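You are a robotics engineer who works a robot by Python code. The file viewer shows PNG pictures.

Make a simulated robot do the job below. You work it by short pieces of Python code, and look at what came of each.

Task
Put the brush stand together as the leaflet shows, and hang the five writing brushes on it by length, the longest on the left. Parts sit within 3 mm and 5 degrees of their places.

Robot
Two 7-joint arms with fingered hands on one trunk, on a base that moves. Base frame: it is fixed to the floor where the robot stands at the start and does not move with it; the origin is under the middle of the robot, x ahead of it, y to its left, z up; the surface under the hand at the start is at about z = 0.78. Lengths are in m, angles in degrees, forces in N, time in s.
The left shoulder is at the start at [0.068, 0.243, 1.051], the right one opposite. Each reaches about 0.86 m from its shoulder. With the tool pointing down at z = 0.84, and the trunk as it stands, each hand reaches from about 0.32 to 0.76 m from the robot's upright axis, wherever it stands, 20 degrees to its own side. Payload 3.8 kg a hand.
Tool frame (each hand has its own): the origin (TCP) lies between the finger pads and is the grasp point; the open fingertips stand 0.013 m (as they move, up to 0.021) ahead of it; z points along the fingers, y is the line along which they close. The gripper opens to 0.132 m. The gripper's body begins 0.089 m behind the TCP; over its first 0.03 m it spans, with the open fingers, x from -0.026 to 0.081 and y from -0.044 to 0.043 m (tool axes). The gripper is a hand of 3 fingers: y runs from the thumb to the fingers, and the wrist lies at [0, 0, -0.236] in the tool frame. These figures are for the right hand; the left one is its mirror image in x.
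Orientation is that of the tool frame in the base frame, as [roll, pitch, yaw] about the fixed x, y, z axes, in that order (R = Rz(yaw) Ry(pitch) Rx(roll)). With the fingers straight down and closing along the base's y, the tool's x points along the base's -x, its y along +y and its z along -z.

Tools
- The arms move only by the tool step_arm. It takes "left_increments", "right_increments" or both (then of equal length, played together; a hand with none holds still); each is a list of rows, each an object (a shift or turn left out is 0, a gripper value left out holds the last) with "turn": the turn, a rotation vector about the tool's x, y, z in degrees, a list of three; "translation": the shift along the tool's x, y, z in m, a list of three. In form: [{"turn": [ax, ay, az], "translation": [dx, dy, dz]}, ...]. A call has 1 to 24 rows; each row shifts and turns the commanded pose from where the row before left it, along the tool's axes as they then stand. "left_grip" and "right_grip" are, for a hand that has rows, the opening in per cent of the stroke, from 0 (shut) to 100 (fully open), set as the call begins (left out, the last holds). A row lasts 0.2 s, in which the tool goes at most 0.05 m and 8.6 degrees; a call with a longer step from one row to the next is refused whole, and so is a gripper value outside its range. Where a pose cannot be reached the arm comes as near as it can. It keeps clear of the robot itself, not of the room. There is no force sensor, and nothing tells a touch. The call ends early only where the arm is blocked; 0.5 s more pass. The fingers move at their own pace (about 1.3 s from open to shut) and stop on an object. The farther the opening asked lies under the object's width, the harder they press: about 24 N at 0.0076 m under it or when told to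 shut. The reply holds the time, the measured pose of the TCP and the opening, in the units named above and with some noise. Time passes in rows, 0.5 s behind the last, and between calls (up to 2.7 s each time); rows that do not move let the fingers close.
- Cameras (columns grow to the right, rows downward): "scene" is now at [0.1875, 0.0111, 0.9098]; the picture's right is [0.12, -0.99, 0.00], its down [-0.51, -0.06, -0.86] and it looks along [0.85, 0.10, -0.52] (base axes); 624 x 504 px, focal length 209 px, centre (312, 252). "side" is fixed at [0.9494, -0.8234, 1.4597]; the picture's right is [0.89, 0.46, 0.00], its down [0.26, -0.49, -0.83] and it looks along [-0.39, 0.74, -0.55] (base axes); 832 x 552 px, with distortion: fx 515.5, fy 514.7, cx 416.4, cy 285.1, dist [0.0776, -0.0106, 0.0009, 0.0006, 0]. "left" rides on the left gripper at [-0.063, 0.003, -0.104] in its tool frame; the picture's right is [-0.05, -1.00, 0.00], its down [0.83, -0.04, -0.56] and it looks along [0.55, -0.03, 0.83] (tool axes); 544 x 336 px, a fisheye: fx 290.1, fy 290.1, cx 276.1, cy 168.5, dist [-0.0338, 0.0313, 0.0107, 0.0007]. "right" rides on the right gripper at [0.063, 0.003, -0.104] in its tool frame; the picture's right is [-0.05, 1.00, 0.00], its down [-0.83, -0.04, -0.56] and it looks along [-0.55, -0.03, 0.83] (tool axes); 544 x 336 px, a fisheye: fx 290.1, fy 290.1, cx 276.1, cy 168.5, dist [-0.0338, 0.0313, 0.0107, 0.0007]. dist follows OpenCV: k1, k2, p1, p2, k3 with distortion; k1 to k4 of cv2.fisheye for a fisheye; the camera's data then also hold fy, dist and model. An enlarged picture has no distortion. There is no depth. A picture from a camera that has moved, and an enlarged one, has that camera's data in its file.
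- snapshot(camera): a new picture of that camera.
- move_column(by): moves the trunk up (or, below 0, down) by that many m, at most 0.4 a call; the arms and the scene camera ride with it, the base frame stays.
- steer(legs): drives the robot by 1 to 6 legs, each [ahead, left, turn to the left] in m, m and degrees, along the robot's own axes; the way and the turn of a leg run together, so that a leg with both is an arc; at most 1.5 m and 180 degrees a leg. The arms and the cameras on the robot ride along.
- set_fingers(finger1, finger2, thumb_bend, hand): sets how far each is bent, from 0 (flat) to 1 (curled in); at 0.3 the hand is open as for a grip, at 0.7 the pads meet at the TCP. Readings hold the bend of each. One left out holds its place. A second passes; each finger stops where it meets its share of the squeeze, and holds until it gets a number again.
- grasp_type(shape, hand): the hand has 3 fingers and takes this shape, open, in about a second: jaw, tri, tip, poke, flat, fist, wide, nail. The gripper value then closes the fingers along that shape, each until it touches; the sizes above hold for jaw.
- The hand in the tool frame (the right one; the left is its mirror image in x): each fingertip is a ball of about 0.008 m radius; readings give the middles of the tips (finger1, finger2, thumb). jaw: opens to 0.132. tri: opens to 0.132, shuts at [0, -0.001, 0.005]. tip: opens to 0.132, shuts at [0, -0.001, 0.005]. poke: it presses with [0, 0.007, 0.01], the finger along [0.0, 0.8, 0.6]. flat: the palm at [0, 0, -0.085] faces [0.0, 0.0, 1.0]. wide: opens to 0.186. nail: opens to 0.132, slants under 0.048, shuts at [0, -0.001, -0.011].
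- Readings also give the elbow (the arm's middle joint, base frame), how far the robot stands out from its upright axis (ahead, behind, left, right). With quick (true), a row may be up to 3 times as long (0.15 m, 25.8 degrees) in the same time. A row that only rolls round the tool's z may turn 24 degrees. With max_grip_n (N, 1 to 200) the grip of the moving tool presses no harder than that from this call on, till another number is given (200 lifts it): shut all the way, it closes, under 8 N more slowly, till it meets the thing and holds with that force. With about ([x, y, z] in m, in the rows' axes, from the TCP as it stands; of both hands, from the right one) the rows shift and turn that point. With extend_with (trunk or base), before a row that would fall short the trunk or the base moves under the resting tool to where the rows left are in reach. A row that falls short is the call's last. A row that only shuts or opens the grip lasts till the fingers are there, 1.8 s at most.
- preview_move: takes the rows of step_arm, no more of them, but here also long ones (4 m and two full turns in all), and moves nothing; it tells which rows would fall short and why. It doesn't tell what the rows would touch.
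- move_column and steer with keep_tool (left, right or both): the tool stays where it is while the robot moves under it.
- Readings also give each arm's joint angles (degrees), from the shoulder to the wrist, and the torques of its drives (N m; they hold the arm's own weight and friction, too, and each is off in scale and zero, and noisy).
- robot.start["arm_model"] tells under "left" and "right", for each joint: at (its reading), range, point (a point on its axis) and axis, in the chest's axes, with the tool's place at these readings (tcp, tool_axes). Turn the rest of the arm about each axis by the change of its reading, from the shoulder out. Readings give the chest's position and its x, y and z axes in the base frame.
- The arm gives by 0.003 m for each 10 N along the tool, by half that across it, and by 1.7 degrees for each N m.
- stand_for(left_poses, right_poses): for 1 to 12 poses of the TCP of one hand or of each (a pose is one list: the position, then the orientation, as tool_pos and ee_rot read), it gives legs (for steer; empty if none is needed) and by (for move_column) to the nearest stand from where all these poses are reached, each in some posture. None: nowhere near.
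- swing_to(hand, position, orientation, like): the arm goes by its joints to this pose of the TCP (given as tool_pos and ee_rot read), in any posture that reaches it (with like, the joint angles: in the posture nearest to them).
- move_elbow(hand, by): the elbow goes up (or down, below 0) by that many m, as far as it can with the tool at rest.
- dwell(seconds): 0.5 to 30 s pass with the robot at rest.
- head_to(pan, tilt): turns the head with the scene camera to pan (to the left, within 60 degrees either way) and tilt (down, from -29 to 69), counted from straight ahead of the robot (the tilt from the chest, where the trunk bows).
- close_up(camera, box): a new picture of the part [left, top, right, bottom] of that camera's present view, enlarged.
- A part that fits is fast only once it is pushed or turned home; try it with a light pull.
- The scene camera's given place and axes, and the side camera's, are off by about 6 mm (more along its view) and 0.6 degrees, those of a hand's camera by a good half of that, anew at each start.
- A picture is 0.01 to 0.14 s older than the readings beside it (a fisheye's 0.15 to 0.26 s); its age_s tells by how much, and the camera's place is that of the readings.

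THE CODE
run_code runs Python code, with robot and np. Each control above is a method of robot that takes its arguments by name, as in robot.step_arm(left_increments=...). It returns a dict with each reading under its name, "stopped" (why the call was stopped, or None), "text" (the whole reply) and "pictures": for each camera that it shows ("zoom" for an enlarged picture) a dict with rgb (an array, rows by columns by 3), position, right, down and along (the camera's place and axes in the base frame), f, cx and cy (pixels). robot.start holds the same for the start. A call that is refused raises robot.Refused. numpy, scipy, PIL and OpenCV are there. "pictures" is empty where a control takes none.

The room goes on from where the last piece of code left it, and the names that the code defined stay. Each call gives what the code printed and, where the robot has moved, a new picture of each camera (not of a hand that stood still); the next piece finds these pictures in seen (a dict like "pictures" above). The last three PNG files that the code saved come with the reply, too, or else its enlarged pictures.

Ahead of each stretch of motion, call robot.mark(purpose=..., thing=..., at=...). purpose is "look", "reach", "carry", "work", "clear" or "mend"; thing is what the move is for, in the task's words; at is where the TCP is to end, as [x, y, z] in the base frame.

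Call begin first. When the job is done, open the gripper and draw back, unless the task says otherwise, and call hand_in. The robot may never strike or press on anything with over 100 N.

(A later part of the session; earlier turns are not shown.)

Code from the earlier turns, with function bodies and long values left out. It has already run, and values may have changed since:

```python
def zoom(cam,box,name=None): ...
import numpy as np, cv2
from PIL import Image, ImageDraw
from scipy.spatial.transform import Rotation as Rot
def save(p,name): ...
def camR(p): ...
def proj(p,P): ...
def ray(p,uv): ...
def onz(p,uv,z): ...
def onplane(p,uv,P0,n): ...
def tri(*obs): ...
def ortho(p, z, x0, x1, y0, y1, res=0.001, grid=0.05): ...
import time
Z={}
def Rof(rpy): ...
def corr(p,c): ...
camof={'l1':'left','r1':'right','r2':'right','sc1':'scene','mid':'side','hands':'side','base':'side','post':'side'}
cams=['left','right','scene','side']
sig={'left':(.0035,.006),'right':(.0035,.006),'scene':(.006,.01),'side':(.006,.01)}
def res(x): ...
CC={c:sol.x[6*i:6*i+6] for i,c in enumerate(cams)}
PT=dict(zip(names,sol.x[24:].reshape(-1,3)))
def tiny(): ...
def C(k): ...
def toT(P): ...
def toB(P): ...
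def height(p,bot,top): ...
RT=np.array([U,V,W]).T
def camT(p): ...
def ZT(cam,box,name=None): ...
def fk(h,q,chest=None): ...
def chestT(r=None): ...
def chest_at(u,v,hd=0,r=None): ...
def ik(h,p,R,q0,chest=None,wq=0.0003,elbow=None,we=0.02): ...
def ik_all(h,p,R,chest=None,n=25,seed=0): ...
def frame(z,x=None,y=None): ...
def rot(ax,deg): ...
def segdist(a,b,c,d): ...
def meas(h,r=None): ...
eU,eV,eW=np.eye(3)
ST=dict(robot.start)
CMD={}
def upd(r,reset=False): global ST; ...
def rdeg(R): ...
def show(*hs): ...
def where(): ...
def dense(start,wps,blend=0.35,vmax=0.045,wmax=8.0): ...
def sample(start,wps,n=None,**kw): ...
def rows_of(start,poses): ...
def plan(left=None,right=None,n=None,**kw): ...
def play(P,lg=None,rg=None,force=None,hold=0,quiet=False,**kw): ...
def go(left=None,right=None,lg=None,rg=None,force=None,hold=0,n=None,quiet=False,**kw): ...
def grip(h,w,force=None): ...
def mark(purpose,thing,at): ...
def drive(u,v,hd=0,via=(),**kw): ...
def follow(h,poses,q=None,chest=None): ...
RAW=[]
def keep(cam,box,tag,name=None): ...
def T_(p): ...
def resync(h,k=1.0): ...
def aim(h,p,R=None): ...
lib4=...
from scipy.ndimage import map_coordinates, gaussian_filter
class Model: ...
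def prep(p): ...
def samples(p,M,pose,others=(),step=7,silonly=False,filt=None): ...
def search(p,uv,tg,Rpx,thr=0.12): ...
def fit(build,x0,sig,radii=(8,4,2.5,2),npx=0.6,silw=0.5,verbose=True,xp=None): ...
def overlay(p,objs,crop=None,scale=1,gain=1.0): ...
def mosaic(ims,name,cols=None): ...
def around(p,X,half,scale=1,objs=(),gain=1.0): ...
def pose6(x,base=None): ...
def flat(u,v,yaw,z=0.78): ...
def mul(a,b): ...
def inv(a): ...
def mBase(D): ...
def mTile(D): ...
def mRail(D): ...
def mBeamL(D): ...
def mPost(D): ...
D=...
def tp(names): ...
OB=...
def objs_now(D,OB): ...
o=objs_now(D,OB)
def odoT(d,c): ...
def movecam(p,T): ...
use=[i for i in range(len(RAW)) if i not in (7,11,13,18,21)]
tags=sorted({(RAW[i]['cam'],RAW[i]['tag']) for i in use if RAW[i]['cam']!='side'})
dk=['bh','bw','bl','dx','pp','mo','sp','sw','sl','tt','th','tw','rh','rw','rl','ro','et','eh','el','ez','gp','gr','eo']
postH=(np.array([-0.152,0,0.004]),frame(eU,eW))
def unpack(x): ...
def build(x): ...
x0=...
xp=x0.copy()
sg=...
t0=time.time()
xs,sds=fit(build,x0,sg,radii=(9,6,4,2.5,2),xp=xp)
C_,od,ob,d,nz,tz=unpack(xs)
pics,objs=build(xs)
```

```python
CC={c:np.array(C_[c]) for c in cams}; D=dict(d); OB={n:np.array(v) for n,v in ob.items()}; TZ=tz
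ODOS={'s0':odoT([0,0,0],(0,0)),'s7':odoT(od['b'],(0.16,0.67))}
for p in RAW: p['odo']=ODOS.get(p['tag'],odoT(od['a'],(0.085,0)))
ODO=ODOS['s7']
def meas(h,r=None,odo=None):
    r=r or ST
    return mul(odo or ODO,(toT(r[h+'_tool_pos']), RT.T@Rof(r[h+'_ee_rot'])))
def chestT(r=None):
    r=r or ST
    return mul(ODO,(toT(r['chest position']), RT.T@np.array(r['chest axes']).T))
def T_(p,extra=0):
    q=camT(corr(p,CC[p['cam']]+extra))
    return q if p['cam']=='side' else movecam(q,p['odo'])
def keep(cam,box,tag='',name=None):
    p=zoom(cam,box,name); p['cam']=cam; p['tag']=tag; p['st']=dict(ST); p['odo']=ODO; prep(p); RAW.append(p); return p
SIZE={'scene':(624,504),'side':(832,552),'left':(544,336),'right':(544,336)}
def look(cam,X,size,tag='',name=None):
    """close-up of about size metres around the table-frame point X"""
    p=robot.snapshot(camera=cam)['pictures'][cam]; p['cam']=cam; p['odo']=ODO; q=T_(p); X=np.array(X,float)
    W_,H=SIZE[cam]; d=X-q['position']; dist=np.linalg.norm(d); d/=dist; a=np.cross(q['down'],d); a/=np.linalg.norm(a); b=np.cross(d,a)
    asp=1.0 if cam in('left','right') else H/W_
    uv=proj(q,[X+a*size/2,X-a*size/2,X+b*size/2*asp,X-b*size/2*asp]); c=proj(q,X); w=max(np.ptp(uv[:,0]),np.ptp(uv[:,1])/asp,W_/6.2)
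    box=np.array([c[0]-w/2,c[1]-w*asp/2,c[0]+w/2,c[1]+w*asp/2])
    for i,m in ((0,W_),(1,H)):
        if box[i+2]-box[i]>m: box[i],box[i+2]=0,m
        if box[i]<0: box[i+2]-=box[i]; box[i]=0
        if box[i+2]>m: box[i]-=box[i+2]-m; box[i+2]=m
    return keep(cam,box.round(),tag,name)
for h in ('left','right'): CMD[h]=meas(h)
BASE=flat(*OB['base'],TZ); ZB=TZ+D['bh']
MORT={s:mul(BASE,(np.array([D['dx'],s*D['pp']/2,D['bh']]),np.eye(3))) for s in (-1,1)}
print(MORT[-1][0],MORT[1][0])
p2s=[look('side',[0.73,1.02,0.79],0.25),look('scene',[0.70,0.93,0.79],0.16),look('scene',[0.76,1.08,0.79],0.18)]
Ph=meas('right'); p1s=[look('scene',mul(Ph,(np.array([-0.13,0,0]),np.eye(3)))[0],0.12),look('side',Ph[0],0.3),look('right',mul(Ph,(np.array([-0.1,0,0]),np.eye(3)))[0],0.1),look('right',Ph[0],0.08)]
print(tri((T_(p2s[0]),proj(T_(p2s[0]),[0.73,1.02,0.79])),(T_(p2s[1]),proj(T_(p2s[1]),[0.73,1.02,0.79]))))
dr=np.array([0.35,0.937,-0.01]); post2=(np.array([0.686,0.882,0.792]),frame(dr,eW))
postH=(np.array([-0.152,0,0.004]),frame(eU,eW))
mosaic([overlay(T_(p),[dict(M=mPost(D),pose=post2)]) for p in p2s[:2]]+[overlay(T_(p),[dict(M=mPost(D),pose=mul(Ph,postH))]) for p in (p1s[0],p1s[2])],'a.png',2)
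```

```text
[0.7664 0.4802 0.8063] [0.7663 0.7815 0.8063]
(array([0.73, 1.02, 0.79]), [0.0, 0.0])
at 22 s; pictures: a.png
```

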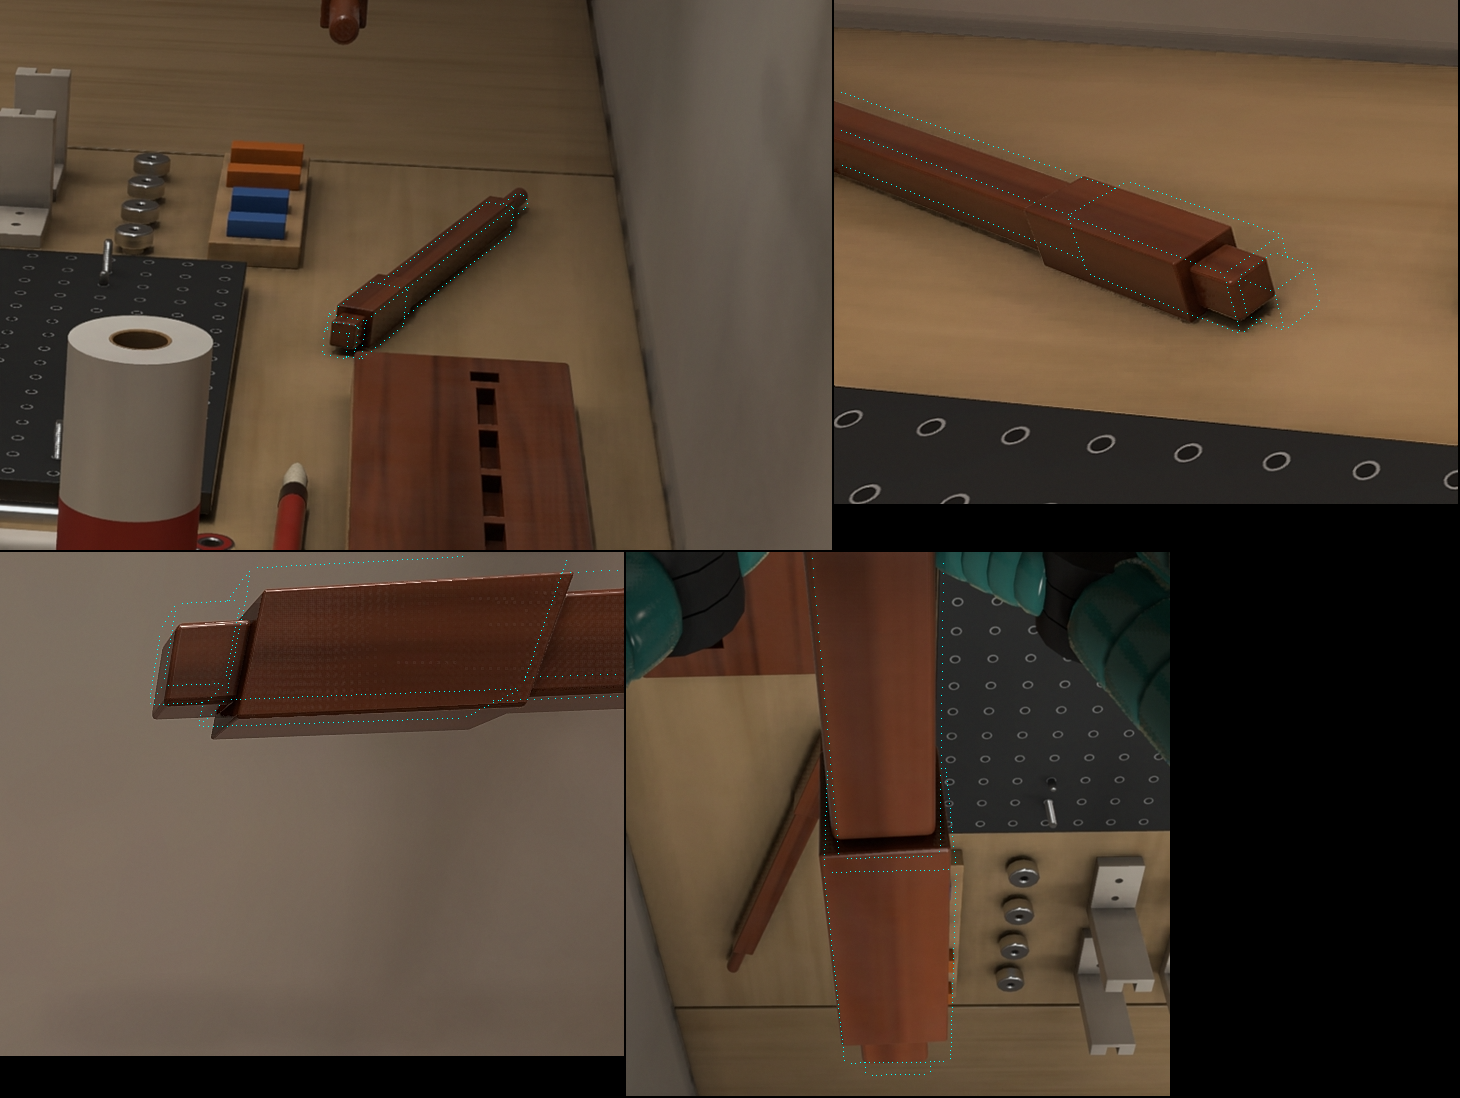

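```python
post2=(np.array([0.687,0.897,0.792]),frame([0.35,0.937,-0.01],eW))
postH=(np.array([-0.151,0,0.008]),rot(eV,1.5)@frame(eU,eW))
post1=(np.array([0.5655,-0.060,0.792]),frame([0.008,-1,-0.01],eW))
pk=['tl','te','ll','lw','ul','uw','pl','pr']
pa=[T_(p) for p in p2s]; pb=[T_(p) for p in p1s]; pc=[T_(RAW[i]) for i in (7,11,21,9)]
def build(x):
    d=dict(D); d.update(zip(pk,x[18:26])); M=mPost(d)
    pics=[movecam(p,(np.zeros(3),np.eye(3))) for p in pa+pb+pc]
    for k,p in enumerate(pics): pics[k]=corr(p,np.r_[0,0,0,x[26+2*k:28+2*k],0])
    return pics,[dict(M=M,pose=pose6(x[:6],post2),only=[0,1,2]),dict(M=M,pose=mul(Ph,pose6(x[6:12],postH)),only=[3,4,5,6]),dict(M=M,pose=pose6(x[12:18],post1),only=[7,8,9,10])]
x0=np.r_[np.zeros(18),[D[k] for k in pk],np.zeros(22)]
xs,sds=fit(build,x0,np.r_[([.005]*3+[.03]*3)*3,[.003]*8,[.001]*22],radii=(14,10,6,4,2.5,2))
D.update(zip(pk,xs[18:26])); print({k:round(D[k]*1000,1) for k in pk})
post2=pose6(xs[:6],post2); postH=pose6(xs[6:12],postH); print(post2,postH,pose6(xs[12:18],post1),sep='\n')
pics,objs=build(xs)
mosaic([around(pics[1],post2[0],(130,90),1,[objs[0]]),around(pics[3],objs[1]['pose'][0],(130,90),1,[objs[1]]),around(pics[5],objs[1]['pose'][0]+[0,-.07,0],(130,90),1,[objs[1]]),around(pics[2],mul(post2,(np.array([0,0,.29]),np.eye(3)))[0],(130,90),1,[objs[0]])],'a.png')
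```

```text
p0 0:132/0.72 | p1 0:239/0.44 | p2 0:243/0.61 | p3 1:284/0.35 | p4 1:91/0.47 | p5 1:193/0.65 | p6 1:93/0.41 | p7 2:286/0.40 | p8 2:246/0.41 | p9 2:239/0.53 | p10 2:151/0.62
{'tl': np.float64(18.6), 'te': np.float64(15.1), 'll': np.float64(72.6), 'lw': np.float64(23.8), 'ul': np.float64(285.1), 'uw': np.float64(18.9), 'pl': np.float64(326.8), 'pr': np.float64(5.5)}
(array([0.6917, 0.9021, 0.7899]), array([[ 0.0064,  0.9399,  0.3414],
       [ 0.0123, -0.3415,  0.9398],
       [ 0.9999, -0.0018, -0.0137]]))
(array([-0.1479, -0.0012,  0.0068]), array([[ 0.0085, -0.0032,  1.    ],
       [-0.0503, -0.9987, -0.0028],
       [ 0.9987, -0.0502, -0.0087]]))
(array([ 0.5682, -0.0632,  0.7908]), array([[-0.1128, -0.9936,  0.0023],
       [-0.0007, -0.0022, -1.    ],
       [ 0.9936, -0.1128, -0.0005]]))
at 22 s; pictures: a.png
```

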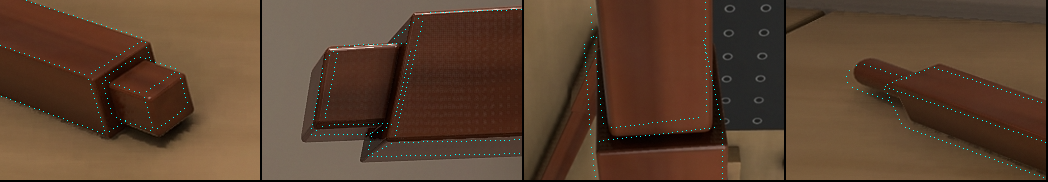

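```python
lib5=r'''
def tensors(p):
    if 'ten' not in p:
        prep(p); L=p['log']; gy,gx=np.gradient(L,axis=(0,1)); out=[]
        for k in range(8):
            a=np.pi*k/8; g=np.linalg.norm(gx*np.cos(a)+gy*np.sin(a),axis=2); g2=np.linalg.norm(-gx*np.sin(a)+gy*np.cos(a),axis=2)
            g=np.minimum(np.maximum(g-0.7*g2-0.03,0),0.35); g[p['robot']]=0; out.append(g)
        out=np.array(out,np.float32); p['ten']=[gaussian_filter(out,(0,s,s)) for s in (3,1.5,0.6)]
    return p['ten']
def coarse(pics,M,pose,sig,others=(),pivot=None,filt=None,pop=250,its=24,seed=0,basis=None):
    """cross-entropy search of a pose change (shift, turn about the pivot; table axes)"""
    rng=np.random.default_rng(seed); t,R=pose; c=t if pivot is None else t+R@np.array(pivot,float); S=[]
    for p in pics:
        idx,ss,uv,tg,sil=samples(p,M,pose,others,step=9,filt=filt)
        if len(idx)<3: continue
        A,B,_,_=M.edges(R.T@(p['position']-t)); X=(A[idx]+(B-A)[idx]*ss[:,None])@R.T+t
        k=np.round((np.arctan2(tg[:,0],-tg[:,1])%np.pi)/(np.pi/8)).astype(int)%8
        S.append((p,X-c,k,np.where(sil,1,0.6),tensors(p)))
    sig=np.array(sig,float); Bm=np.eye(6) if basis is None else np.kron(np.eye(2),basis)
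    def score(Zs,lev):
        Xs=(Zs*sig)@Bm.T; Rs=Rot.from_rotvec(Xs[:,3:]).as_matrix(); tot=np.zeros(len(Zs))
        for p,X,k,w,ten in S:
            uv=proj(p,np.einsum('nij,mj->nmi',Rs,X)+c+Xs[:,None,:3]); H,W_=p['rgb'].shape[:2]
            i=np.clip(uv[...,1].round().astype(int),0,H-1); j=np.clip(uv[...,0].round().astype(int),0,W_-1); tot+=(ten[lev][k[None],i,j]*w).sum(1)/np.sqrt(len(k))
        return tot
    best=None
    for rep in range(4):
        mu=np.zeros(6); Cv=np.eye(6)
        for it in range(its):
            Zs=rng.multivariate_normal(mu,Cv,pop*(4 if it==0 else 1)); s=score(Zs,min(it*3//its,2))*np.exp(-0.01*(Zs**2).sum(1)); el=Zs[np.argsort(-s)[:pop//10]]
            Cv=0.6*np.cov(el.T)+0.4*Cv*0.8+1e-8*np.eye(6); mu=el.mean(0)
        s=score(mu[None],2)[0]*np.exp(-0.01*(mu**2).sum())
        if best is None or s>best[0]: best=(s,mu)
    x=Bm@(best[1]*sig); dR=Rot.from_rotvec(x[3:]).as_matrix()
    return c+dR@(t-c)+x[:3],dR@R
def locate(pics,M,pose,sig,others=(),pivot=None,filt=None,radii=(3,2,1.5),camrot=0.0005,basis=None,verbose=True,do_coarse=True):
    ps=coarse(pics,M,pose,sig,others,pivot,filt,basis=basis) if do_coarse else pose; pv=np.zeros(3) if pivot is None else np.array(pivot,float); c=ps[0]+ps[1]@pv; Bm=np.eye(6) if basis is None else np.kron(np.eye(2),basis)
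    def P(x):
        y=Bm@x[:6]; dR=Rot.from_rotvec(y[3:]).as_matrix(); return c+dR@(ps[0]-c)+y[:3],dR@ps[1]
    def build(x): return [corr(p,np.r_[0,0,0,x[6+2*k:8+2*k],0]) for k,p in enumerate(pics)],[dict(M=M,pose=P(x),filt=filt)]+[dict(M=m,pose=q,occ=True) for m,q in others]
    x,sd_=fit(build,np.zeros(6+2*len(pics)),np.r_[np.maximum(sig,1e-7),[max(camrot,1e-7)]*(2*len(pics))],radii=radii,verbose=verbose)
    if verbose: print('  sd mm',(sd_[:3]*1000).round(2),'deg',np.degrees(sd_[3:6]).round(2))
    return P(x)
def pt(pose,X): return pose[0]+pose[1]@np.array(X,float)
'''
open('lib5.py','w').write(lib5); exec(lib5)
D.update(tl=.017,te=.015,ll=.073,lw=.024,ul=.285,uw=.0183,pl=.327,pr=.0056)
t0=time.time()
post2=locate(pa,mPost(D),(np.array([0.6917,0.902,0.792]),frame([0.345,0.937,-0.012],eW)),[.004,.004,.0003,1e-4,1e-4,.02],pivot=[0,0,.1])
post1=locate(pc,mPost(D),(np.array([0.567,-0.062,0.792]),frame([0.006,-1,-0.012],eW)),[.003,.003,.0003,1e-4,1e-4,.01],pivot=[0,0,.1])
p1=locate(pb,mPost(D),mul(Ph,(np.array([-0.148,0,0.007]),rot(eV,1)@frame(eU,eW))),[.003,.003,.003,.02,.03,.01],pivot=[0,0,.1])
postH=mul(inv(Ph),p1); print(time.time()-t0)
xs,sds=fit(build,np.r_[np.zeros(18),[D[k] for k in pk],np.zeros(22)],np.r_[[.002]*3+[.002]*3,[.002]*3+[.02]*3,[.002]*3+[.002]*3,[.002]*8,[.001]*22],radii=(5,4,3,2.5,2))
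D.update(zip(pk,xs[18:26])); print({k:round(D[k]*1000,1) for k in pk})
post2=pose6(xs[:6],post2); postH=pose6(xs[6:12],postH); print(post2,postH,pose6(xs[12:18],post1),sep='\n')
pics,objs=build(xs)
mosaic([around(pics[1],post2[0],(130,90),1,[objs[0]]),around(pics[3],objs[1]['pose'][0],(130,90),1,[objs[1]]),around(pics[5],objs[1]['pose'][0]+[0,-.07,0],(130,90),1,[objs[1]]),around(pics[2],mul(post2,(np.array([0,0,.29]),np.eye(3)))[0],(130,90),1,[objs[0]])],'a.png')
```

```text
p0 0:131/0.51 | p1 0:225/0.53 | p2 0:256/0.50
  sd mm [0.38 0.37 0.24] deg [0.01 0.01 0.04]
p0 0:163/0.84 | p1 0:153/0.69 | p2 0:206/0.75 | p3 0:102/0.61
  sd mm [0.08 0.26 0.27] deg [0.01 0.01 0.04]
p0 0:228/0.42 | p1 0:89/0.80 | p2 0:186/0.73 | p3 0:83/0.34
  sd mm [0.06 0.14 0.13] deg [0.05 0.18 0.03]
23.59525465965271
p0 0:133/0.62 | p1 0:240/0.48 | p2 0:245/0.62 | p3 1:275/0.36 | p4 1:90/0.40 | p5 1:193/0.60 | p6 1:96/0.34 | p7 2:192/0.27 | p8 2:167/0.19 | p9 2:249/0.36 | p10 2:107/0.47
{'tl': np.float64(17.8), 'te': np.float64(15.2), 'll': np.float64(73.4), 'lw': np.float64(23.6), 'ul': np.float64(284.9), 'uw': np.float64(18.8), 'pl': np.float64(325.5), 'pr': np.float64(6.0)}
(array([0.6907, 0.9009, 0.7907]), array([[ 0.0048,  0.9397,  0.342 ],
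       [ 0.0129, -0.342 ,  0.9396],
       [ 0.9999, -0.0001, -0.0138]]))
(array([-0.1487, -0.0011,  0.0068]), array([[ 0.008 , -0.0038,  1.    ],
       [-0.0422, -0.9991, -0.0034],
       [ 0.9991, -0.0422, -0.0082]]))
(array([ 0.5668, -0.0629,  0.7924]), array([[ 0.0009, -1.    ,  0.0044],
       [-0.011 , -0.0044, -0.9999],
       [ 0.9999,  0.0009, -0.011 ]]))
at 22 s; pictures: a.png
```

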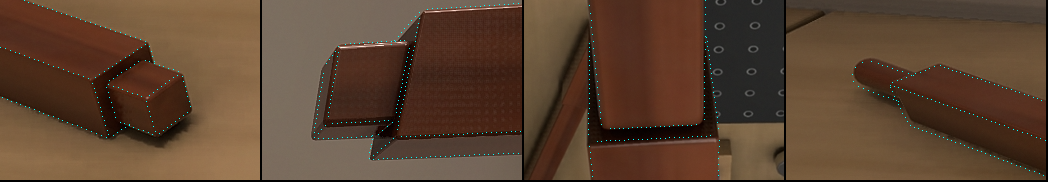

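```python
def tool_for(objpose,H): return mul(objpose,inv(H))
def up(pose,dz): return pose[0]+[0,0,dz],pose[1]
def sim(h,poses,q=None,every=3,chest=None):
    fl=follow(h,poses,q,chest)
    for i,((q,e,a,J),(p,R)) in enumerate(zip(fl,poses)):
        if i%every==0 or i==len(fl)-1: print(h[0],p.round(3),q.round(0),round(e*1000,1),round(a,1),'elb',J[1].round(2))
    return fl[-1][0]
hov1=tool_for(up(MORT[-1],0.018+0.015),postH)
g2=pt(post2,[0,0,0.148]); g2[2]=0.796; d2=post2[1][:,2]*[1,1,0]; R2=frame(-eW,-d2)
P=plan(right=[(hov1[0]+[-0.02,0,0.07],hov1[1]),hov1],left=[(g2+[0,0,0.09],R2)])
sim('right',P['right'],every=4); q=sim('left',P['left'],every=4)
Rins=frame(eU,-eW); ps=sample((g2+[0,0,0.09],R2),[(g2,R2)])+sample((g2,R2),[(g2+[-0.02,-0.02,0.12],R2),([0.74,0.79,1.05],Rins),([0.76,0.7815,0.96],Rins)])
sim('left',ps,q,every=4)
```

```text
r [0.659 0.456 1.125] [ 135.   62. -115.   90.  124.  -81. -140.] 0.0 0.0 elb [0.41 0.29 1.39]
r [0.682 0.463 1.106] [ 140.   58. -120.  107.   97.  -71. -134.] 0.0 0.0 elb [0.41 0.31 1.41]
r [0.705 0.469 1.088] [ 139.   52. -127.  122.   61.  -71. -120.] 0.0 0.0 elb [0.43 0.34 1.41]
r [0.728 0.475 1.068] [ 132.   45. -138.  127.   23.  -84. -112.] 0.0 0.0 elb [0.46 0.36 1.37]
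r [0.761 0.479 0.988] [ 114.   34. -147.  114.   -1.  -93. -109.] 0.0 0.0 elb [0.51 0.39 1.27]
l [0.485 1.021 1.149] [  9. 128.  18. 114. -49.  88. -56.] 0.0 0.0 elb [0.22 1.16 1.38]
l [0.551 1.026 1.081] [-14. 139.  20. 105. -47.  70. -48.] 0.0 0.0 elb [0.28 1.12 1.4 ]
l [0.617 1.031 1.013] [-38. 147.  31.  92. -45.  62. -36.] 0.0 0.0 elb [0.35 1.09 1.37]
l [0.683 1.036 0.945] [-66. 147.  58.  77. -59.  64. -16.] 13.7 1.9 elb [0.39 1.11 1.29]
l [0.741 1.04  0.886] [-66. 147.  51.  79. -57.  51.  -3.] 66.4 8.1 elb [0.39 1.11 1.29]
l [0.741 1.04  0.864] [-66. 147.  48.  81. -57.  47.  -3.] 75.3 8.7 elb [0.39 1.11 1.29]
l [0.731 1.029 0.859] [-66. 147.  48.  83. -58.  47.  -0.] 72.0 8.3 elb [0.39 1.11 1.29]
l [0.726 0.967 0.947] [-66. 147.  65.  95. -93.  55.  19.] 27.8 3.4 elb [0.39 1.1  1.29]
l [0.731 0.902 0.985] [ -66.  147.   68.  114. -132.   61.   37.] 35.2 4.5 elb [0.39 1.1  1.3 ]
l [0.736 0.837 1.023] [ -66.  147.   65.  125. -164.   67.   40.] 58.8 7.8 elb [0.39 1.1  1.3 ]
l [0.755 0.783 0.981] [ -66.  147.   69.  123. -164.   60.   24.] 115.1 20.8 elb [0.39 1.1  1.3 ]
l [0.76  0.782 0.96 ] [ -66.  147.   67.  122. -164.   58.   24.] 127.0 22.3 elb [0.39 1.1  1.3 ]
at 22 s; pictures: none, as the robot has not moved
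```

```python
for nm,p,R in (('pre',g2+[0,0,0.09],R2),('ins',np.array([0.76,0.7815,0.96]),Rins)):
    print(nm)
    for q,J in sorted(ik_all('left',p,R,None,24),key=lambda a:a[1][1][2]): print(q.round(0),J[1].round(2))
```

```text
pre
[ 74.   6.  60.  61. 137. 108. -55.] [0.49 0.89 1.05]
[  61.   42.  -17.   61. -133.  106.  -11.] [0.45 1.07 1.06]
[  62.   46.  -25.   61. -124.  103.   -8.] [0.45 1.08 1.07]
[ 88.   2.  90.  62. 110.  95. -64.] [0.51 0.85 1.11]
[ 92.   2.  97.  62. -76. -91. 115.] [0.51 0.85 1.12]
[100.   4. 114.  61. -90. -81. 114.] [0.52 0.85 1.17]
[ 90.  61. -93.  62. -75.  73.  -3.] [0.46 1.1  1.2 ]
[112.  15. 147.  61.  58.  63. -61.] [0.52 0.88 1.24]
[112.  15. 147.  61.  58.  63. -61.] [0.52 0.88 1.24]
[ 112.   50. -145.   61.  -31.   54.  -18.] [0.48 1.03 1.27]
ins
[ 19.  -4. -13. 106. -40. -31. 124.] [0.26 0.87 0.86]
[ 18. -11.  -8. 105. 145.  26. -69.] [0.25 0.84 0.86]
[ 17. -23.   1. 105. 163.  21. -97.] [0.24 0.78 0.88]
[ 34.  26. -41. 106. 136.  57. -17.] [0.34 1.01 0.91]
[ 41.  33. -51. 107. -42. -64. 172.] [0.37 1.04 0.94]
[ 41.  33. -51. 107. -42. -64. 172.] [0.37 1.04 0.94]
[ 46.  37. -58. 107. 141.  69.  -2.] [0.4  1.05 0.97]
[  57.   42.  -72.  107.  -35.  -76. -172.] [0.43 1.06 1.02]
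[  57.   42.  -72.  107.  -35.  -76. -172.] [0.43 1.06 1.02]
[  64.   43.  -81.  107.  -32.  -81. -165.] [0.45 1.06 1.05]
[  70.   44.  -89.  107.  -28.  -84. -160.] [0.47 1.05 1.07]
[  87.   41. -109.  107.  161.   91.   36.] [0.5  1.02 1.14]
at 22 s; pictures: none, as the robot has not moved
```

```python
def swingsim(h,q1,n=7):
    q0=np.array(ST[h+'_joint angles'])
    for s in np.linspace(0,1,n):
        t,R,J=fk(h,q0+(q1-q0)*s); print(t.round(3),'z',R[:,2].round(2),'elb',J[1].round(2))
q,e,a,J=ik('left',g2+[0,0,0.11],R2,np.array([95,60,-105,62,-65,70,-5.])); print(q.round(),e); swingsim('left',q); qpre=q
Rins=frame(-eV,-eW); ps=sample((g2+[0,0,0.11],R2),[(g2,R2)])+sample((g2,R2),[(g2+[-0.01,-0.02,0.10],R2),([0.75,0.82,1.03],Rins),([0.76,0.785,0.96],Rins)])
sim('left',ps,q,every=3)
```

```text
[  98.   61. -105.   62.  -67.   70.   -4.] 7.099383881269628e-07
[0.476 1.021 1.157] z [ 0.  0. -1.] elb [0.22 1.17 1.37]
[0.518 1.069 1.13 ] z [ 0.08 -0.21 -0.97] elb [0.21 1.2  1.31]
[0.562 1.092 1.075] z [ 0.11 -0.37 -0.92] elb [0.24 1.22 1.26]
[0.607 1.083 1.007] z [ 0.08 -0.44 -0.9 ] elb [0.29 1.21 1.22]
[0.649 1.055 0.944] z [ 0.01 -0.41 -0.91] elb [0.35 1.19 1.2 ]
[0.69  1.034 0.903] z [-0.04 -0.26 -0.96] elb [0.41 1.15 1.2 ]
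[0.741 1.04  0.906] z [ 0.  0. -1.] elb [0.46 1.09 1.23]
l [0.741 1.04  0.888] [  96.   60. -105.   62.  -67.   68.   -5.] 0.0 0.0 elb [0.46 1.09 1.22]
l [0.741 1.04  0.796] [  87.   53. -105.   54.  -67.   61.   -7.] 0.0 0.0 elb [0.48 1.07 1.17]
l [0.733 1.014 0.893] [  98.   64. -105.   74.  -71.   62.   -0.] 0.0 0.0 elb [0.45 1.1  1.24]
l [0.735 0.984 0.92 ] [  99.   74. -104.   93.  -83.   45.   -4.] 0.0 0.0 elb [0.41 1.14 1.26]
l [0.737 0.955 0.939] [  95.   81. -102.  102.  -91.   27.  -14.] 0.0 0.0 elb [0.38 1.17 1.25]
l [0.74  0.927 0.958] [ 83.  84. -91. 104. -77.  13. -50.] 0.0 0.0 elb [0.36 1.18 1.22]
l [0.743 0.898 0.978] [  49.   75.  -48.   97.  -49.   23. -106.] 0.0 0.0 elb [0.34 1.19 1.12]
l [0.745 0.87  0.997] [  42.   61.  -31.   85.  -41.   43. -139.] 0.0 0.0 elb [0.35 1.16 1.05]
l [0.748 0.841 1.016] [  50.   49.  -27.   66.  -38.   67. -164.] 0.0 0.0 elb [0.4  1.11 1.03]
l [0.757 0.795 0.98 ] [  56.   17.   23.   48.  -90.  101. -172.] 13.2 2.3 elb [0.45 0.96 0.99]
l [0.76  0.785 0.96 ] [  55.   16.   22.   49.  -90.   99. -172.] 19.8 3.6 elb [0.44 0.96 0.98]
at 22 s; pictures: none, as the robot has not moved
```

```python
for nm,p,R in (('-V',np.array([0.766,0.785,0.955]),frame(-eV,-eW)),('U camdown',np.array([0.76,0.7815,0.955]),frame(eU,eW))):
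    print(nm)
    for q,J in sorted(ik_all('left',p,R,None,20),key=lambda a:a[1][1][2]): print(q.round(0),J[1].round(2))
Rins=frame(-eV,-eW); ps=sample((g2,R2),[(g2+[-0.01,-0.02,0.10],R2),([0.75,0.82,1.03],Rins),([0.766,0.785,0.96],Rins)])
print(robot.preview_move.__doc__)
```

```text
-V
[ 73.  28. -64.  11.  -9.  95. 159.] [0.49 0.97 1.06]
[ 71.  27. -39.  11. 146. -96. -19.] [0.49 0.97 1.06]
[  72.   20.   48.   11.   60. -103.  -17.] [0.49 0.97 1.06]
[  72.   19.   57.   11.   51. -104.  -17.] [0.49 0.97 1.06]
[  72.   20.   43.   11.   65. -103.  -17.] [0.49 0.97 1.06]
[  75.   18.   86.   11.   22. -106.  -20.] [0.49 0.97 1.06]
[  75.   29.  -89.   11. -164.  -95.  -23.] [0.49 0.97 1.06]
[ 76.  29. -94.  11.  21.  95. 156.] [0.49 0.97 1.06]
[  75.   29.  -92.   11. -161.  -95.  -24.] [0.49 0.97 1.06]
[  76.   29. -100.   11. -154.  -95.  -24.] [0.49 0.97 1.07]
[  77.   29. -107.   11.   33.   96.  155.] [0.49 0.97 1.07]
[  76.   19.  105.   11.    2. -106.  -22.] [0.49 0.97 1.07]
U camdown
[ 25.  13. -28. 105. -47. -44. -32.] [0.3  0.96 0.87]
[ 17. -20.  -1. 105. -24. -21. -87.] [0.24 0.8  0.87]
[ 17. -20.  -1. 105. 158.  21.  90.] [0.24 0.79 0.88]
[ 17. -23.   2. 105. 163.  20.  83.] [0.23 0.78 0.88]
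[ 17. -23.   1. 105. -17. -20. -97.] [0.23 0.78 0.88]
[ 17. -23.   1. 105. -17. -20. -97.] [0.23 0.78 0.88]
[ 56.  41. -71. 107. -36. -76.   8.] [0.43 1.06 1.01]
[ 114.   18. -147.  105.    9.  -94.   75.] [0.52 0.86 1.24]
[ 114.   18. -147.  105.    9.  -94.   75.] [0.52 0.86 1.24]
None
at 22 s; pictures: none, as the robot has not moved
```

```python
Rins=frame(eU,-eW)
ql,e,a,J=ik('left',g2+[-0.04,-0.02,0.17],R2,qpre); print(ql.round(),e)
for tgt in ([0.72,0.80,1.04],):
  for qq in ([70,44,-89,107,-28,-84,-160.],[90,44,-109,107,-18,-90,-145.]):
    qi,e,a,J=ik('left',np.array(tgt),Rins,np.array(qq)); print(qi.round(),e)
    for s in np.linspace(0,1,9):
        t,R,J=fk('left',ql+(qi-ql)*s); print(t.round(3),'z',R[:,2].round(2),'foot',(t+R[:,0]*0.166).round(3),'pin',(t-R[:,0]*0.18).round(3))
```

```text
[ 106.   70. -105.   79.  -69.   73.    5.] 7.96831343262341e-06
[  75.   53.  -85.  125.  -22.  -90. -166.] 5.645663546385054e-06
[0.701 1.02  0.966] z [ 0.  0. -1.] foot [0.645 0.864 0.966] pin [0.763 1.189 0.966]
[0.73  0.917 0.943] z [ 0.17 -0.28 -0.94] foot [0.613 0.8   0.956] pin [0.858 1.043 0.929]
[0.745 0.821 0.948] z [ 0.31 -0.53 -0.79] foot [0.597 0.748 0.939] pin [0.907 0.9   0.958]
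[0.752 0.748 0.973] z [ 0.44 -0.7  -0.56] foot [0.603 0.697 0.92 ] pin [0.914 0.803 1.031]
[0.756 0.705 1.007] z [ 0.57 -0.76 -0.31] foot [0.633 0.652 0.91 ] pin [0.89  0.763 1.113]
[0.759 0.695 1.038] z [ 0.72 -0.69 -0.11] foot [0.678 0.629 0.909] pin [0.847 0.765 1.178]
[0.757 0.712 1.055] z [ 0.86 -0.51  0.02] foot [0.722 0.647 0.907] pin [0.796 0.783 1.216]
[0.747 0.75  1.055] z [ 0.96 -0.27  0.05] foot [0.743 0.707 0.895] pin [0.75  0.797 1.229]
[0.72 0.8  1.04] z [ 1.  0. -0.] foot [0.72  0.8   0.874] pin [0.72 0.8  1.22]
[  94.   51. -108.  125.  -14.  -96. -149.] 5.125289259815058e-06
[0.701 1.02  0.966] z [ 0.  0. -1.] foot [0.645 0.864 0.966] pin [0.763 1.189 0.966]
[0.733 0.918 0.949] z [ 0.18 -0.27 -0.95] foot [0.62  0.797 0.962] pin [0.855 1.05  0.935]
[0.75  0.825 0.956] z [ 0.33 -0.51 -0.8 ] foot [0.607 0.742 0.95 ] pin [0.906 0.916 0.962]
[0.759 0.754 0.979] z [ 0.46 -0.66 -0.59] foot [0.612 0.691 0.936] pin [0.919 0.823 1.026]
[0.764 0.713 1.008] z [ 0.6  -0.71 -0.37] foot [0.636 0.649 0.923] pin [0.903 0.782 1.1  ]
[0.767 0.702 1.032] z [ 0.74 -0.65 -0.18] foot [0.675 0.63  0.914] pin [0.867 0.78  1.16 ]
[0.764 0.717 1.045] z [ 0.87 -0.49 -0.06] foot [0.715 0.647 0.903] pin [0.817 0.793 1.199]
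[0.75  0.752 1.046] z [ 0.97 -0.26 -0.01] foot [0.736 0.706 0.887] pin [0.765 0.803 1.218]
[0.72 0.8  1.04] z [ 1.  0. -0.] foot [0.72  0.8   0.874] pin [0.72 0.8  1.22]
at 22 s; pictures: none, as the robot has not moved
```

```python
R2=frame(-eW,d2); g2=pt(post2,[0,0,0.165]); g2[2]=0.796
for tgt in (g2+[-0.06,0,0.16],g2+[-0.15,0,0.2]):
    q,e,a,J=ik('left',tgt,R2,np.array([98,61,-105,62,113,-70,-4.])); print(q.round(),e); swingsim('left',q,9)
Rins=frame(eU,eW); ps=sample((tgt,R2),[(g2+[0,0,0.08],R2),(g2,R2)])+sample((g2,R2),[(g2+[-0.01,-0.02,0.10],R2),([0.74,0.80,1.06],Rins),([0.76,0.7815,0.98],Rins)])
sim('left',ps,q,every=4)
```

```text
[ 104.   74. -106.   81.  111.  -72.    2.] 8.416938520146256e-06
[0.476 1.021 1.157] z [ 0.  0. -1.] elb [0.22 1.17 1.37]
[0.526 0.95  1.185] z [ 0.17 -0.56 -0.81] elb [0.21 1.19 1.34]
[0.603 0.935 1.256] z [ 0.42 -0.83 -0.37] elb [0.22 1.21 1.3 ]
[0.692 0.985 1.303] z [ 0.69 -0.73  0.  ] elb [0.24 1.22 1.27]
[0.775 1.06  1.278] z [ 0.9  -0.43  0.07] elb [0.27 1.22 1.25]
[0.828 1.108 1.183] z [ 0.97 -0.16 -0.18] elb [0.31 1.21 1.23]
[0.827 1.112 1.065] z [ 0.82 -0.03 -0.57] elb [0.34 1.19 1.23]
[0.773 1.086 0.978] z [ 0.46  0.   -0.89] elb [0.38 1.17 1.25]
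[0.687 1.056 0.956] z [ 0.  0. -1.] elb [0.41 1.14 1.27]
[ 109.   90. -103.  104.  106.  -76.   11.] 1.5304805018162667e-05
[0.476 1.021 1.157] z [ 0.  0. -1.] elb [0.22 1.17 1.37]
[0.515 0.941 1.181] z [ 0.16 -0.53 -0.84] elb [0.21 1.18 1.35]
[0.577 0.907 1.251] z [ 0.38 -0.81 -0.44] elb [0.21 1.2  1.32]
[0.651 0.938 1.31 ] z [ 0.64 -0.76 -0.07] elb [0.22 1.21 1.3 ]
[0.723 1.005 1.31 ] z [ 0.86 -0.5   0.05] elb [0.23 1.21 1.28]
[0.77  1.064 1.239] z [ 0.97 -0.22 -0.14] elb [0.26 1.21 1.27]
[0.765 1.086 1.129] z [ 0.85 -0.05 -0.52] elb [0.29 1.21 1.27]
[0.702 1.077 1.034] z [ 0.5  -0.   -0.86] elb [0.31 1.2  1.28]
[0.597 1.056 0.996] z [-0. -0. -1.] elb [0.33 1.18 1.29]
l [0.615 1.056 0.982] [ 107.   87. -104.  100.  106.  -75.   10.] 0.0 0.0 elb [0.35 1.17 1.29]
l [0.745 1.056 0.863] [  91.   58. -102.   57.  112.  -68.   -8.] 0.0 0.0 elb [0.47 1.09 1.2 ]
l [0.741 1.043 0.861] [  92.   59. -102.   60.  111.  -67.   -5.] 0.0 0.0 elb [0.46 1.09 1.2 ]
l [0.738 0.973 0.94 ] [ 106.   66. -107.   98.   77.  -61.   25.] 0.0 0.0 elb [0.44 1.1  1.27]
l [0.739 0.904 0.988] [ 109.   62. -110.  117.   40.  -72.   44.] 0.0 0.0 elb [0.46 1.08 1.28]
l [0.74  0.836 1.035] [ 109.   52. -117.  124.   10.  -88.   47.] 0.0 0.0 elb [0.48 1.04 1.27]
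l [0.76  0.782 0.98 ] [ 101.   38. -123.  109.   -8.  -94.   48.] 0.0 0.0 elb [0.51 0.98 1.21]
at 22 s; pictures: none, as the robot has not moved
```

```python
mark('carry','post',tool_for(MORT[-1],postH)[0])
P=plan(right=[(hov1[0]+[-0.02,0,0.07],hov1[1]),(hov1[0],hov1[1],0.7)]); P['left']=[CMD['left']]*len(P['right'])
play(P,lg=0.04); where()
def views(X,sz=(0.09,0.13,0.1),hand='right'):
    return [look('scene',X,sz[0]),look('side',X,sz[1])]+([look(hand,X,sz[2])] if hand else [])
v=views(MORT[-1][0]+[0,0,0.025])
pp=mul(meas('right'),postH)
ob_=[dict(M=mPost(D),pose=pp),dict(M=mBase(D),pose=BASE)]
mosaic([around(T_(p),MORT[-1][0]+[0,0,0.025],(170,170),1,ob_,1.3) for p in v],'a.png')
```

```text
right p [0.7627 0.4795 0.9851] err mm [ 1.9  0.6 -3. ] deg [ 0.09 -0.06  0.13] w 0.0157 q [ 100   48 -126  114  -13  -91 -130] elb [0.49 0.3  1.22]
left p [0.4764 1.0206 1.1575] err mm [-0.3 -0.1  0.1] deg [0. 0. 0.] w 0.0385 q [ 12 126  18 114 -50  91 -56] elb [0.21 1.16 1.37]
robot [0.1619 0.6692] 0.3 chest [0.1558 0.6684 1.1757] pitch 9.5 [-0.473, 0.009] [0.612, 0.28, 0.578, 0.441] t 26.4
at 26 s; pictures: scene, right, left, side, a.png
```

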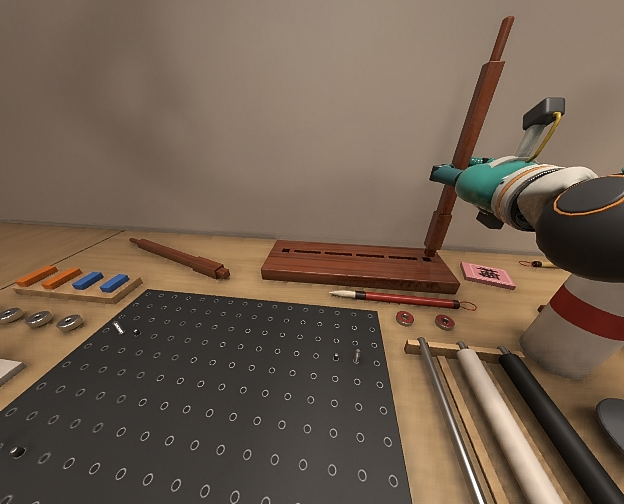

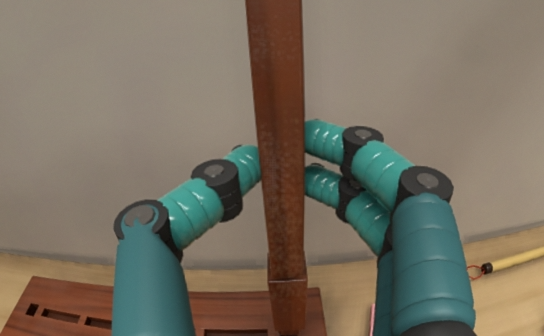

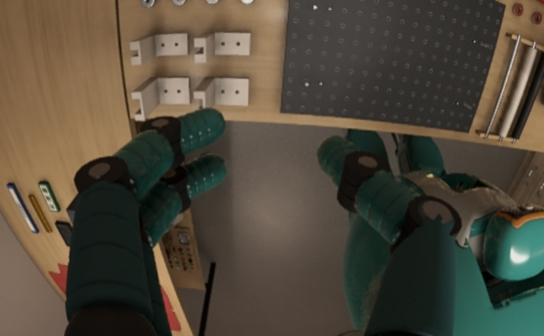

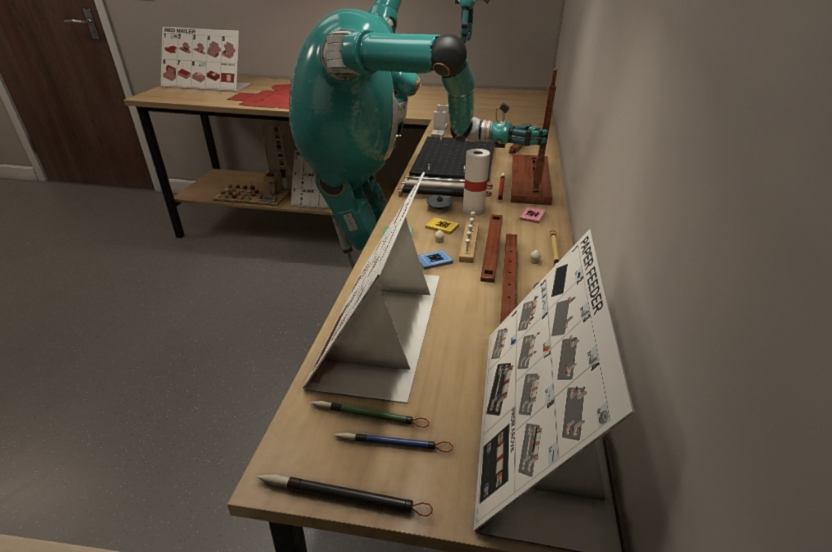

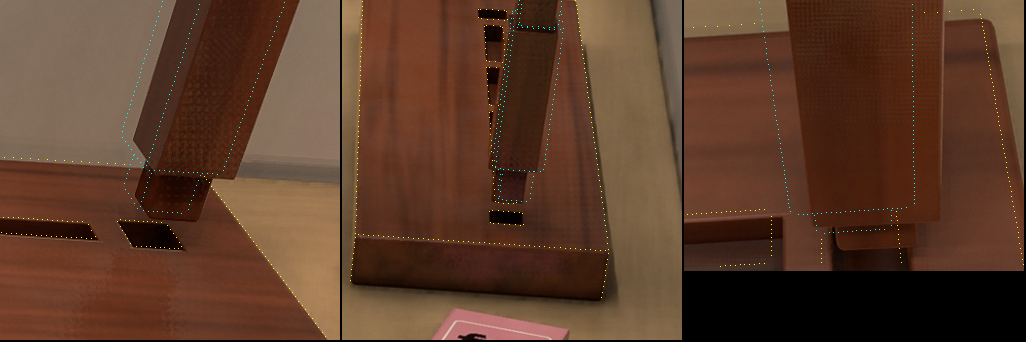

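```python
def campose(p): return np.array(p['position']),camR(p).T
def toolraw(h,r): return np.array(r[h+'_tool_pos']),Rof(r[h+'_ee_rot'])
for p in [robot.start['pictures']['right']]+[p for p in RAW if p['cam']=='right'][::3]+[v[2]]:
    r=p.get('st',robot.start); m_=mul(inv(toolraw('right',r)),campose(p)); print(p.get('tag'),m_[0].round(4),rdeg(m_[1]).round(2),p['age_s'])
print(seen['right']['position'],v[2]['position'],seen['scene']['position'],v[0]['position'])
tiny()
```

```text
None [ 0.0626  0.0008 -0.104 ] [-25.85 -27.12  90.11] 0.177
s2 [ 0.0641  0.0021 -0.1028] [-25.87 -27.1   89.97] 0.203
s2 [ 0.0641  0.0021 -0.1028] [-25.87 -27.1   89.97] 0.203
s3 [ 0.0643  0.0021 -0.1028] [-25.77 -27.33  90.1 ] 0.177
s4 [ 0.0643  0.0027 -0.1022] [-25.75 -27.21  90.07] 0.183
s6 [ 0.0632  0.0034 -0.1041] [-25.86 -27.26  90.13] 0.18
s0 [ 0.0626  0.0008 -0.104 ] [-25.85 -27.12  90.11] 0.177
 [ 0.0628  0.0015 -0.1035] [-25.82 -27.19  89.96] 0.186
 [ 0.0641  0.0061 -0.1043] [-25.97 -27.26  90.07] 0.192
[0.4768 0.655  1.0499] [0.4768 0.655  1.0499] [0.1381 0.7573 1.0509] [0.1381 0.7573 1.0509]
at 26 s; pictures: none, as the robot has not moved
```

```python
MNT={'right':(np.array([0.063,0.003,-0.104]),Rot.from_rotvec([-25.85,-27.2,90.07],degrees=True).as_matrix())}
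ml=[mul(inv(toolraw('left',r)),campose(p)) for p,r in ((robot.start['pictures']['left'],robot.start),(RAW[6],RAW[6]['st']),(seen['left'],ST))]
for m_ in ml: print(m_[0],rdeg(m_[1]))
MNT['left']=(np.array([-0.063,0.003,-0.104]),Rot.from_matrix([m_[1] for m_ in ml]).mean().as_matrix())
def tied(p):
    if p['cam'] not in MNT: return p
    q=dict(p); t,R=mul(toolraw(p['cam'],p['st']),MNT[p['cam']]); q['position']=t; q['right'],q['down'],q['along']=R.T; return q
for p in v: p['tag']='s8'
vb=[look('right',[0.766,0.70,0.806],0.2,'s8'),look('scene',[0.76,0.72,0.80],0.22,'s8')]
use=[i for i in range(30) if i not in (7,11,13,18,21)]+list(range(len(RAW)-5,len(RAW)))
for i in use:
    if RAW[i]['tag']=='': RAW[i]['tag']='s8'
tags=sorted({(RAW[i]['cam'],RAW[i]['tag']) for i in use if RAW[i]['cam']!='side'})
pp=mul(meas('right'),postH)
def build(x):
    C_,od,ob,d,nz,tz=unpack(x); pics=[]; O={'a':odoT(od['a'],(0.085,0)),'b':odoT(od['b'],(0.16,0.67))}
    for i in use:
        p=RAW[i]; q=camT(corr(tied(p) if TIE else p,C_[p['cam']]+nz.get((p['cam'],p['tag']),0)))
        if p['tag']!='s0' and p['cam']!='side': q=movecam(q,O['b' if p['tag'] in('s7','s8') else 'a'])
        pics.append(q)
    objs=objs_now(d,ob)
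    for o in objs: o['pose'][0][2]=tz
    objs.append(dict(M=Model().box([0,0,.09],[.08,.08,.18]),pose=flat(0.563,0.385,0),occ=True))
    for tg,O_ in (('s6',O['a']),('s7',O['b']),('s8',O['b'])):
        ids=[k for k,i in enumerate(use) if RAW[i]['tag']==tg and (RAW[i]['cam']=='right' or tg=='s8')]
        objs.append(dict(M=Model().box([0,0,.15],[.032,.032,.35]),pose=mul(meas('right',RAW[use[ids[0]]]['st'],O_),postH),occ=True,only=ids))
    return pics,objs
x0=np.r_[np.concatenate([CC[c] for c in cams]),od['a'],od['b'],np.concatenate([OB[n] for n in OB]),[D[k] for k in dk],np.zeros(6*len(tags)),TZ]
xp=x0.copy(); xp[:30]=0
sg=np.r_[np.concatenate([[sig[c][0]]*3+[sig[c][1]]*3 for c in cams]),[.003,.003,.3,.01,.01,.5],[.01,.01,2]*len(OB),[.003]*len(dk),([.001]*3+[.0015]*3)*len(tags),.003]
RES={}
for TIE in (True,False):
    xs,sds=fit(build,x0,sg,radii=(9,6,4,2.5,2),xp=xp,verbose=False); RES[TIE]=unpack(xs); C_,od_,ob,d,nz,tz=RES[TIE]
    print('TIE',TIE)
    for c in cams: print(c,(C_[c][:3]*1000).round(1),np.degrees(C_[c][3:]).round(2))
    print(od_,tz,ob['base'],d['bh'])
    for t in tags: print(t,(nz[t][:3]*1000).round(1),np.degrees(nz[t][3:]).round(2))
tiny()
```

```text
[-0.0642  0.0024 -0.1033] [-26.0377  27.1333 -90.0381]
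[-0.0626  0.0012 -0.1032] [-25.8325  27.2795 -90.0298]
[-0.0629  0.0037 -0.1046] [-25.8386  27.2345 -90.1351]
TIE True
left [3.2 0.  3. ] [-0.16  0.09 -0.53]
right [-2.9 -6.8 -4.2] [0.12 0.24 0.27]
scene [3.  4.7 4.5] [-0.35 -0.06  0.15]
side [-2.4  5.7  5.8] [-0.27 -0.19 -0.17]
{'a': array([-0.0001, -0.0007,  0.0219]), 'b': array([0.0017, 0.0019, 0.0269])} 0.7798190384837578 [0.7524 0.6323 0.0522] 0.02647921118670274
('left', 's0') [-0.4  0.2  0.5] [ 0.01  0.03 -0.  ]
('left', 's2') [ 0.7 -0.2 -0.3] [-0.02 -0.03 -0.03]
('right', 's0') [-0.1 -0.   0.2] [0.03 0.05 0.02]
('right', 's2') [ 0.3 -0.1 -1.3] [ 0.02 -0.04 -0.02]
('right', 's3') [-0.2 -0.4  1.2] [-0.09 -0.07 -0.  ]
('right', 's4') [ 1.1  0.5 -0.3] [ 0.03 -0.06  0.  ]
('right', 's6') [-0.4 -0.3  0.3] [-0.03  0.11  0.05]
('right', 's7') [-1.8  0.5  0.5] [0.08 0.05 0.01]
('right', 's8') [ 0.9 -0.7 -0.9] [-0.03 -0.02 -0.05]
('scene', 's0') [ 0.2 -0.2  0.5] [0.14 0.01 0.  ]
('scene', 's2') [ 0.4 -0.7  0.6] [ 0.1  -0.01 -0.04]
('scene', 's7') [-0.2  0.6 -0.3] [-0.13  0.    0.  ]
('scene', 's8') [-0.4  0.3 -0.6] [-0.11 -0.01  0.04]
TIE False
left [ 1.5  1.  -1.9] [ 0.06 -0.08  0.17]
right [-1.8 -5.8 -3.7] [0.   0.33 0.27]
scene [4.1 4.3 5. ] [-0.16 -0.09  0.12]
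side [-4.2  4.7  5. ] [-0.17 -0.27 -0.12]
{'a': array([ 0.0005, -0.    ,  0.0064]), 'b': array([ 0.0029,  0.0034, -0.0838])} 0.7789261610806782 [ 0.7531  0.6314 -0.0044] 0.026113443569940227
('left', 's0') [0.4 0.1 0.3] [ 0.01 -0.01 -0.01]
('left', 's2') [-0.3 -0.  -0.4] [-0.    0.01  0.02]
('right', 's0') [ 0.8 -0.   0.4] [0.02 0.04 0.03]
('right', 's2') [-0.6  0.9 -1.2] [ 0.05  0.02 -0.12]
('right', 's3') [ 1.2 -0.5  0.3] [-0.08 -0.11  0.05]
('right', 's4') [0.5 1.4 0. ] [-0.   -0.02  0.02]
('right', 's6') [-0.7 -1.1  0.5] [-0.04  0.06  0.08]
('right', 's7') [-0.9 -0.9  0. ] [ 0.06  0.01 -0.04]
('right', 's8') [-0.4 -0.3 -0.4] [-0.02  0.01  0.  ]
('scene', 's0') [ 0.4 -0.1 -0.1] [0.12 0.02 0.  ]
('scene', 's2') [ 0.2 -0.8  0.3] [ 0.09 -0.01 -0.04]
('scene', 's7') [-0.2  0.6 -0. ] [-0.11 -0.01  0.01]
('scene', 's8') [-0.3  0.4 -0.1] [-0.1  -0.    0.02]
at 26 s; pictures: none, as the robot has not moved
```

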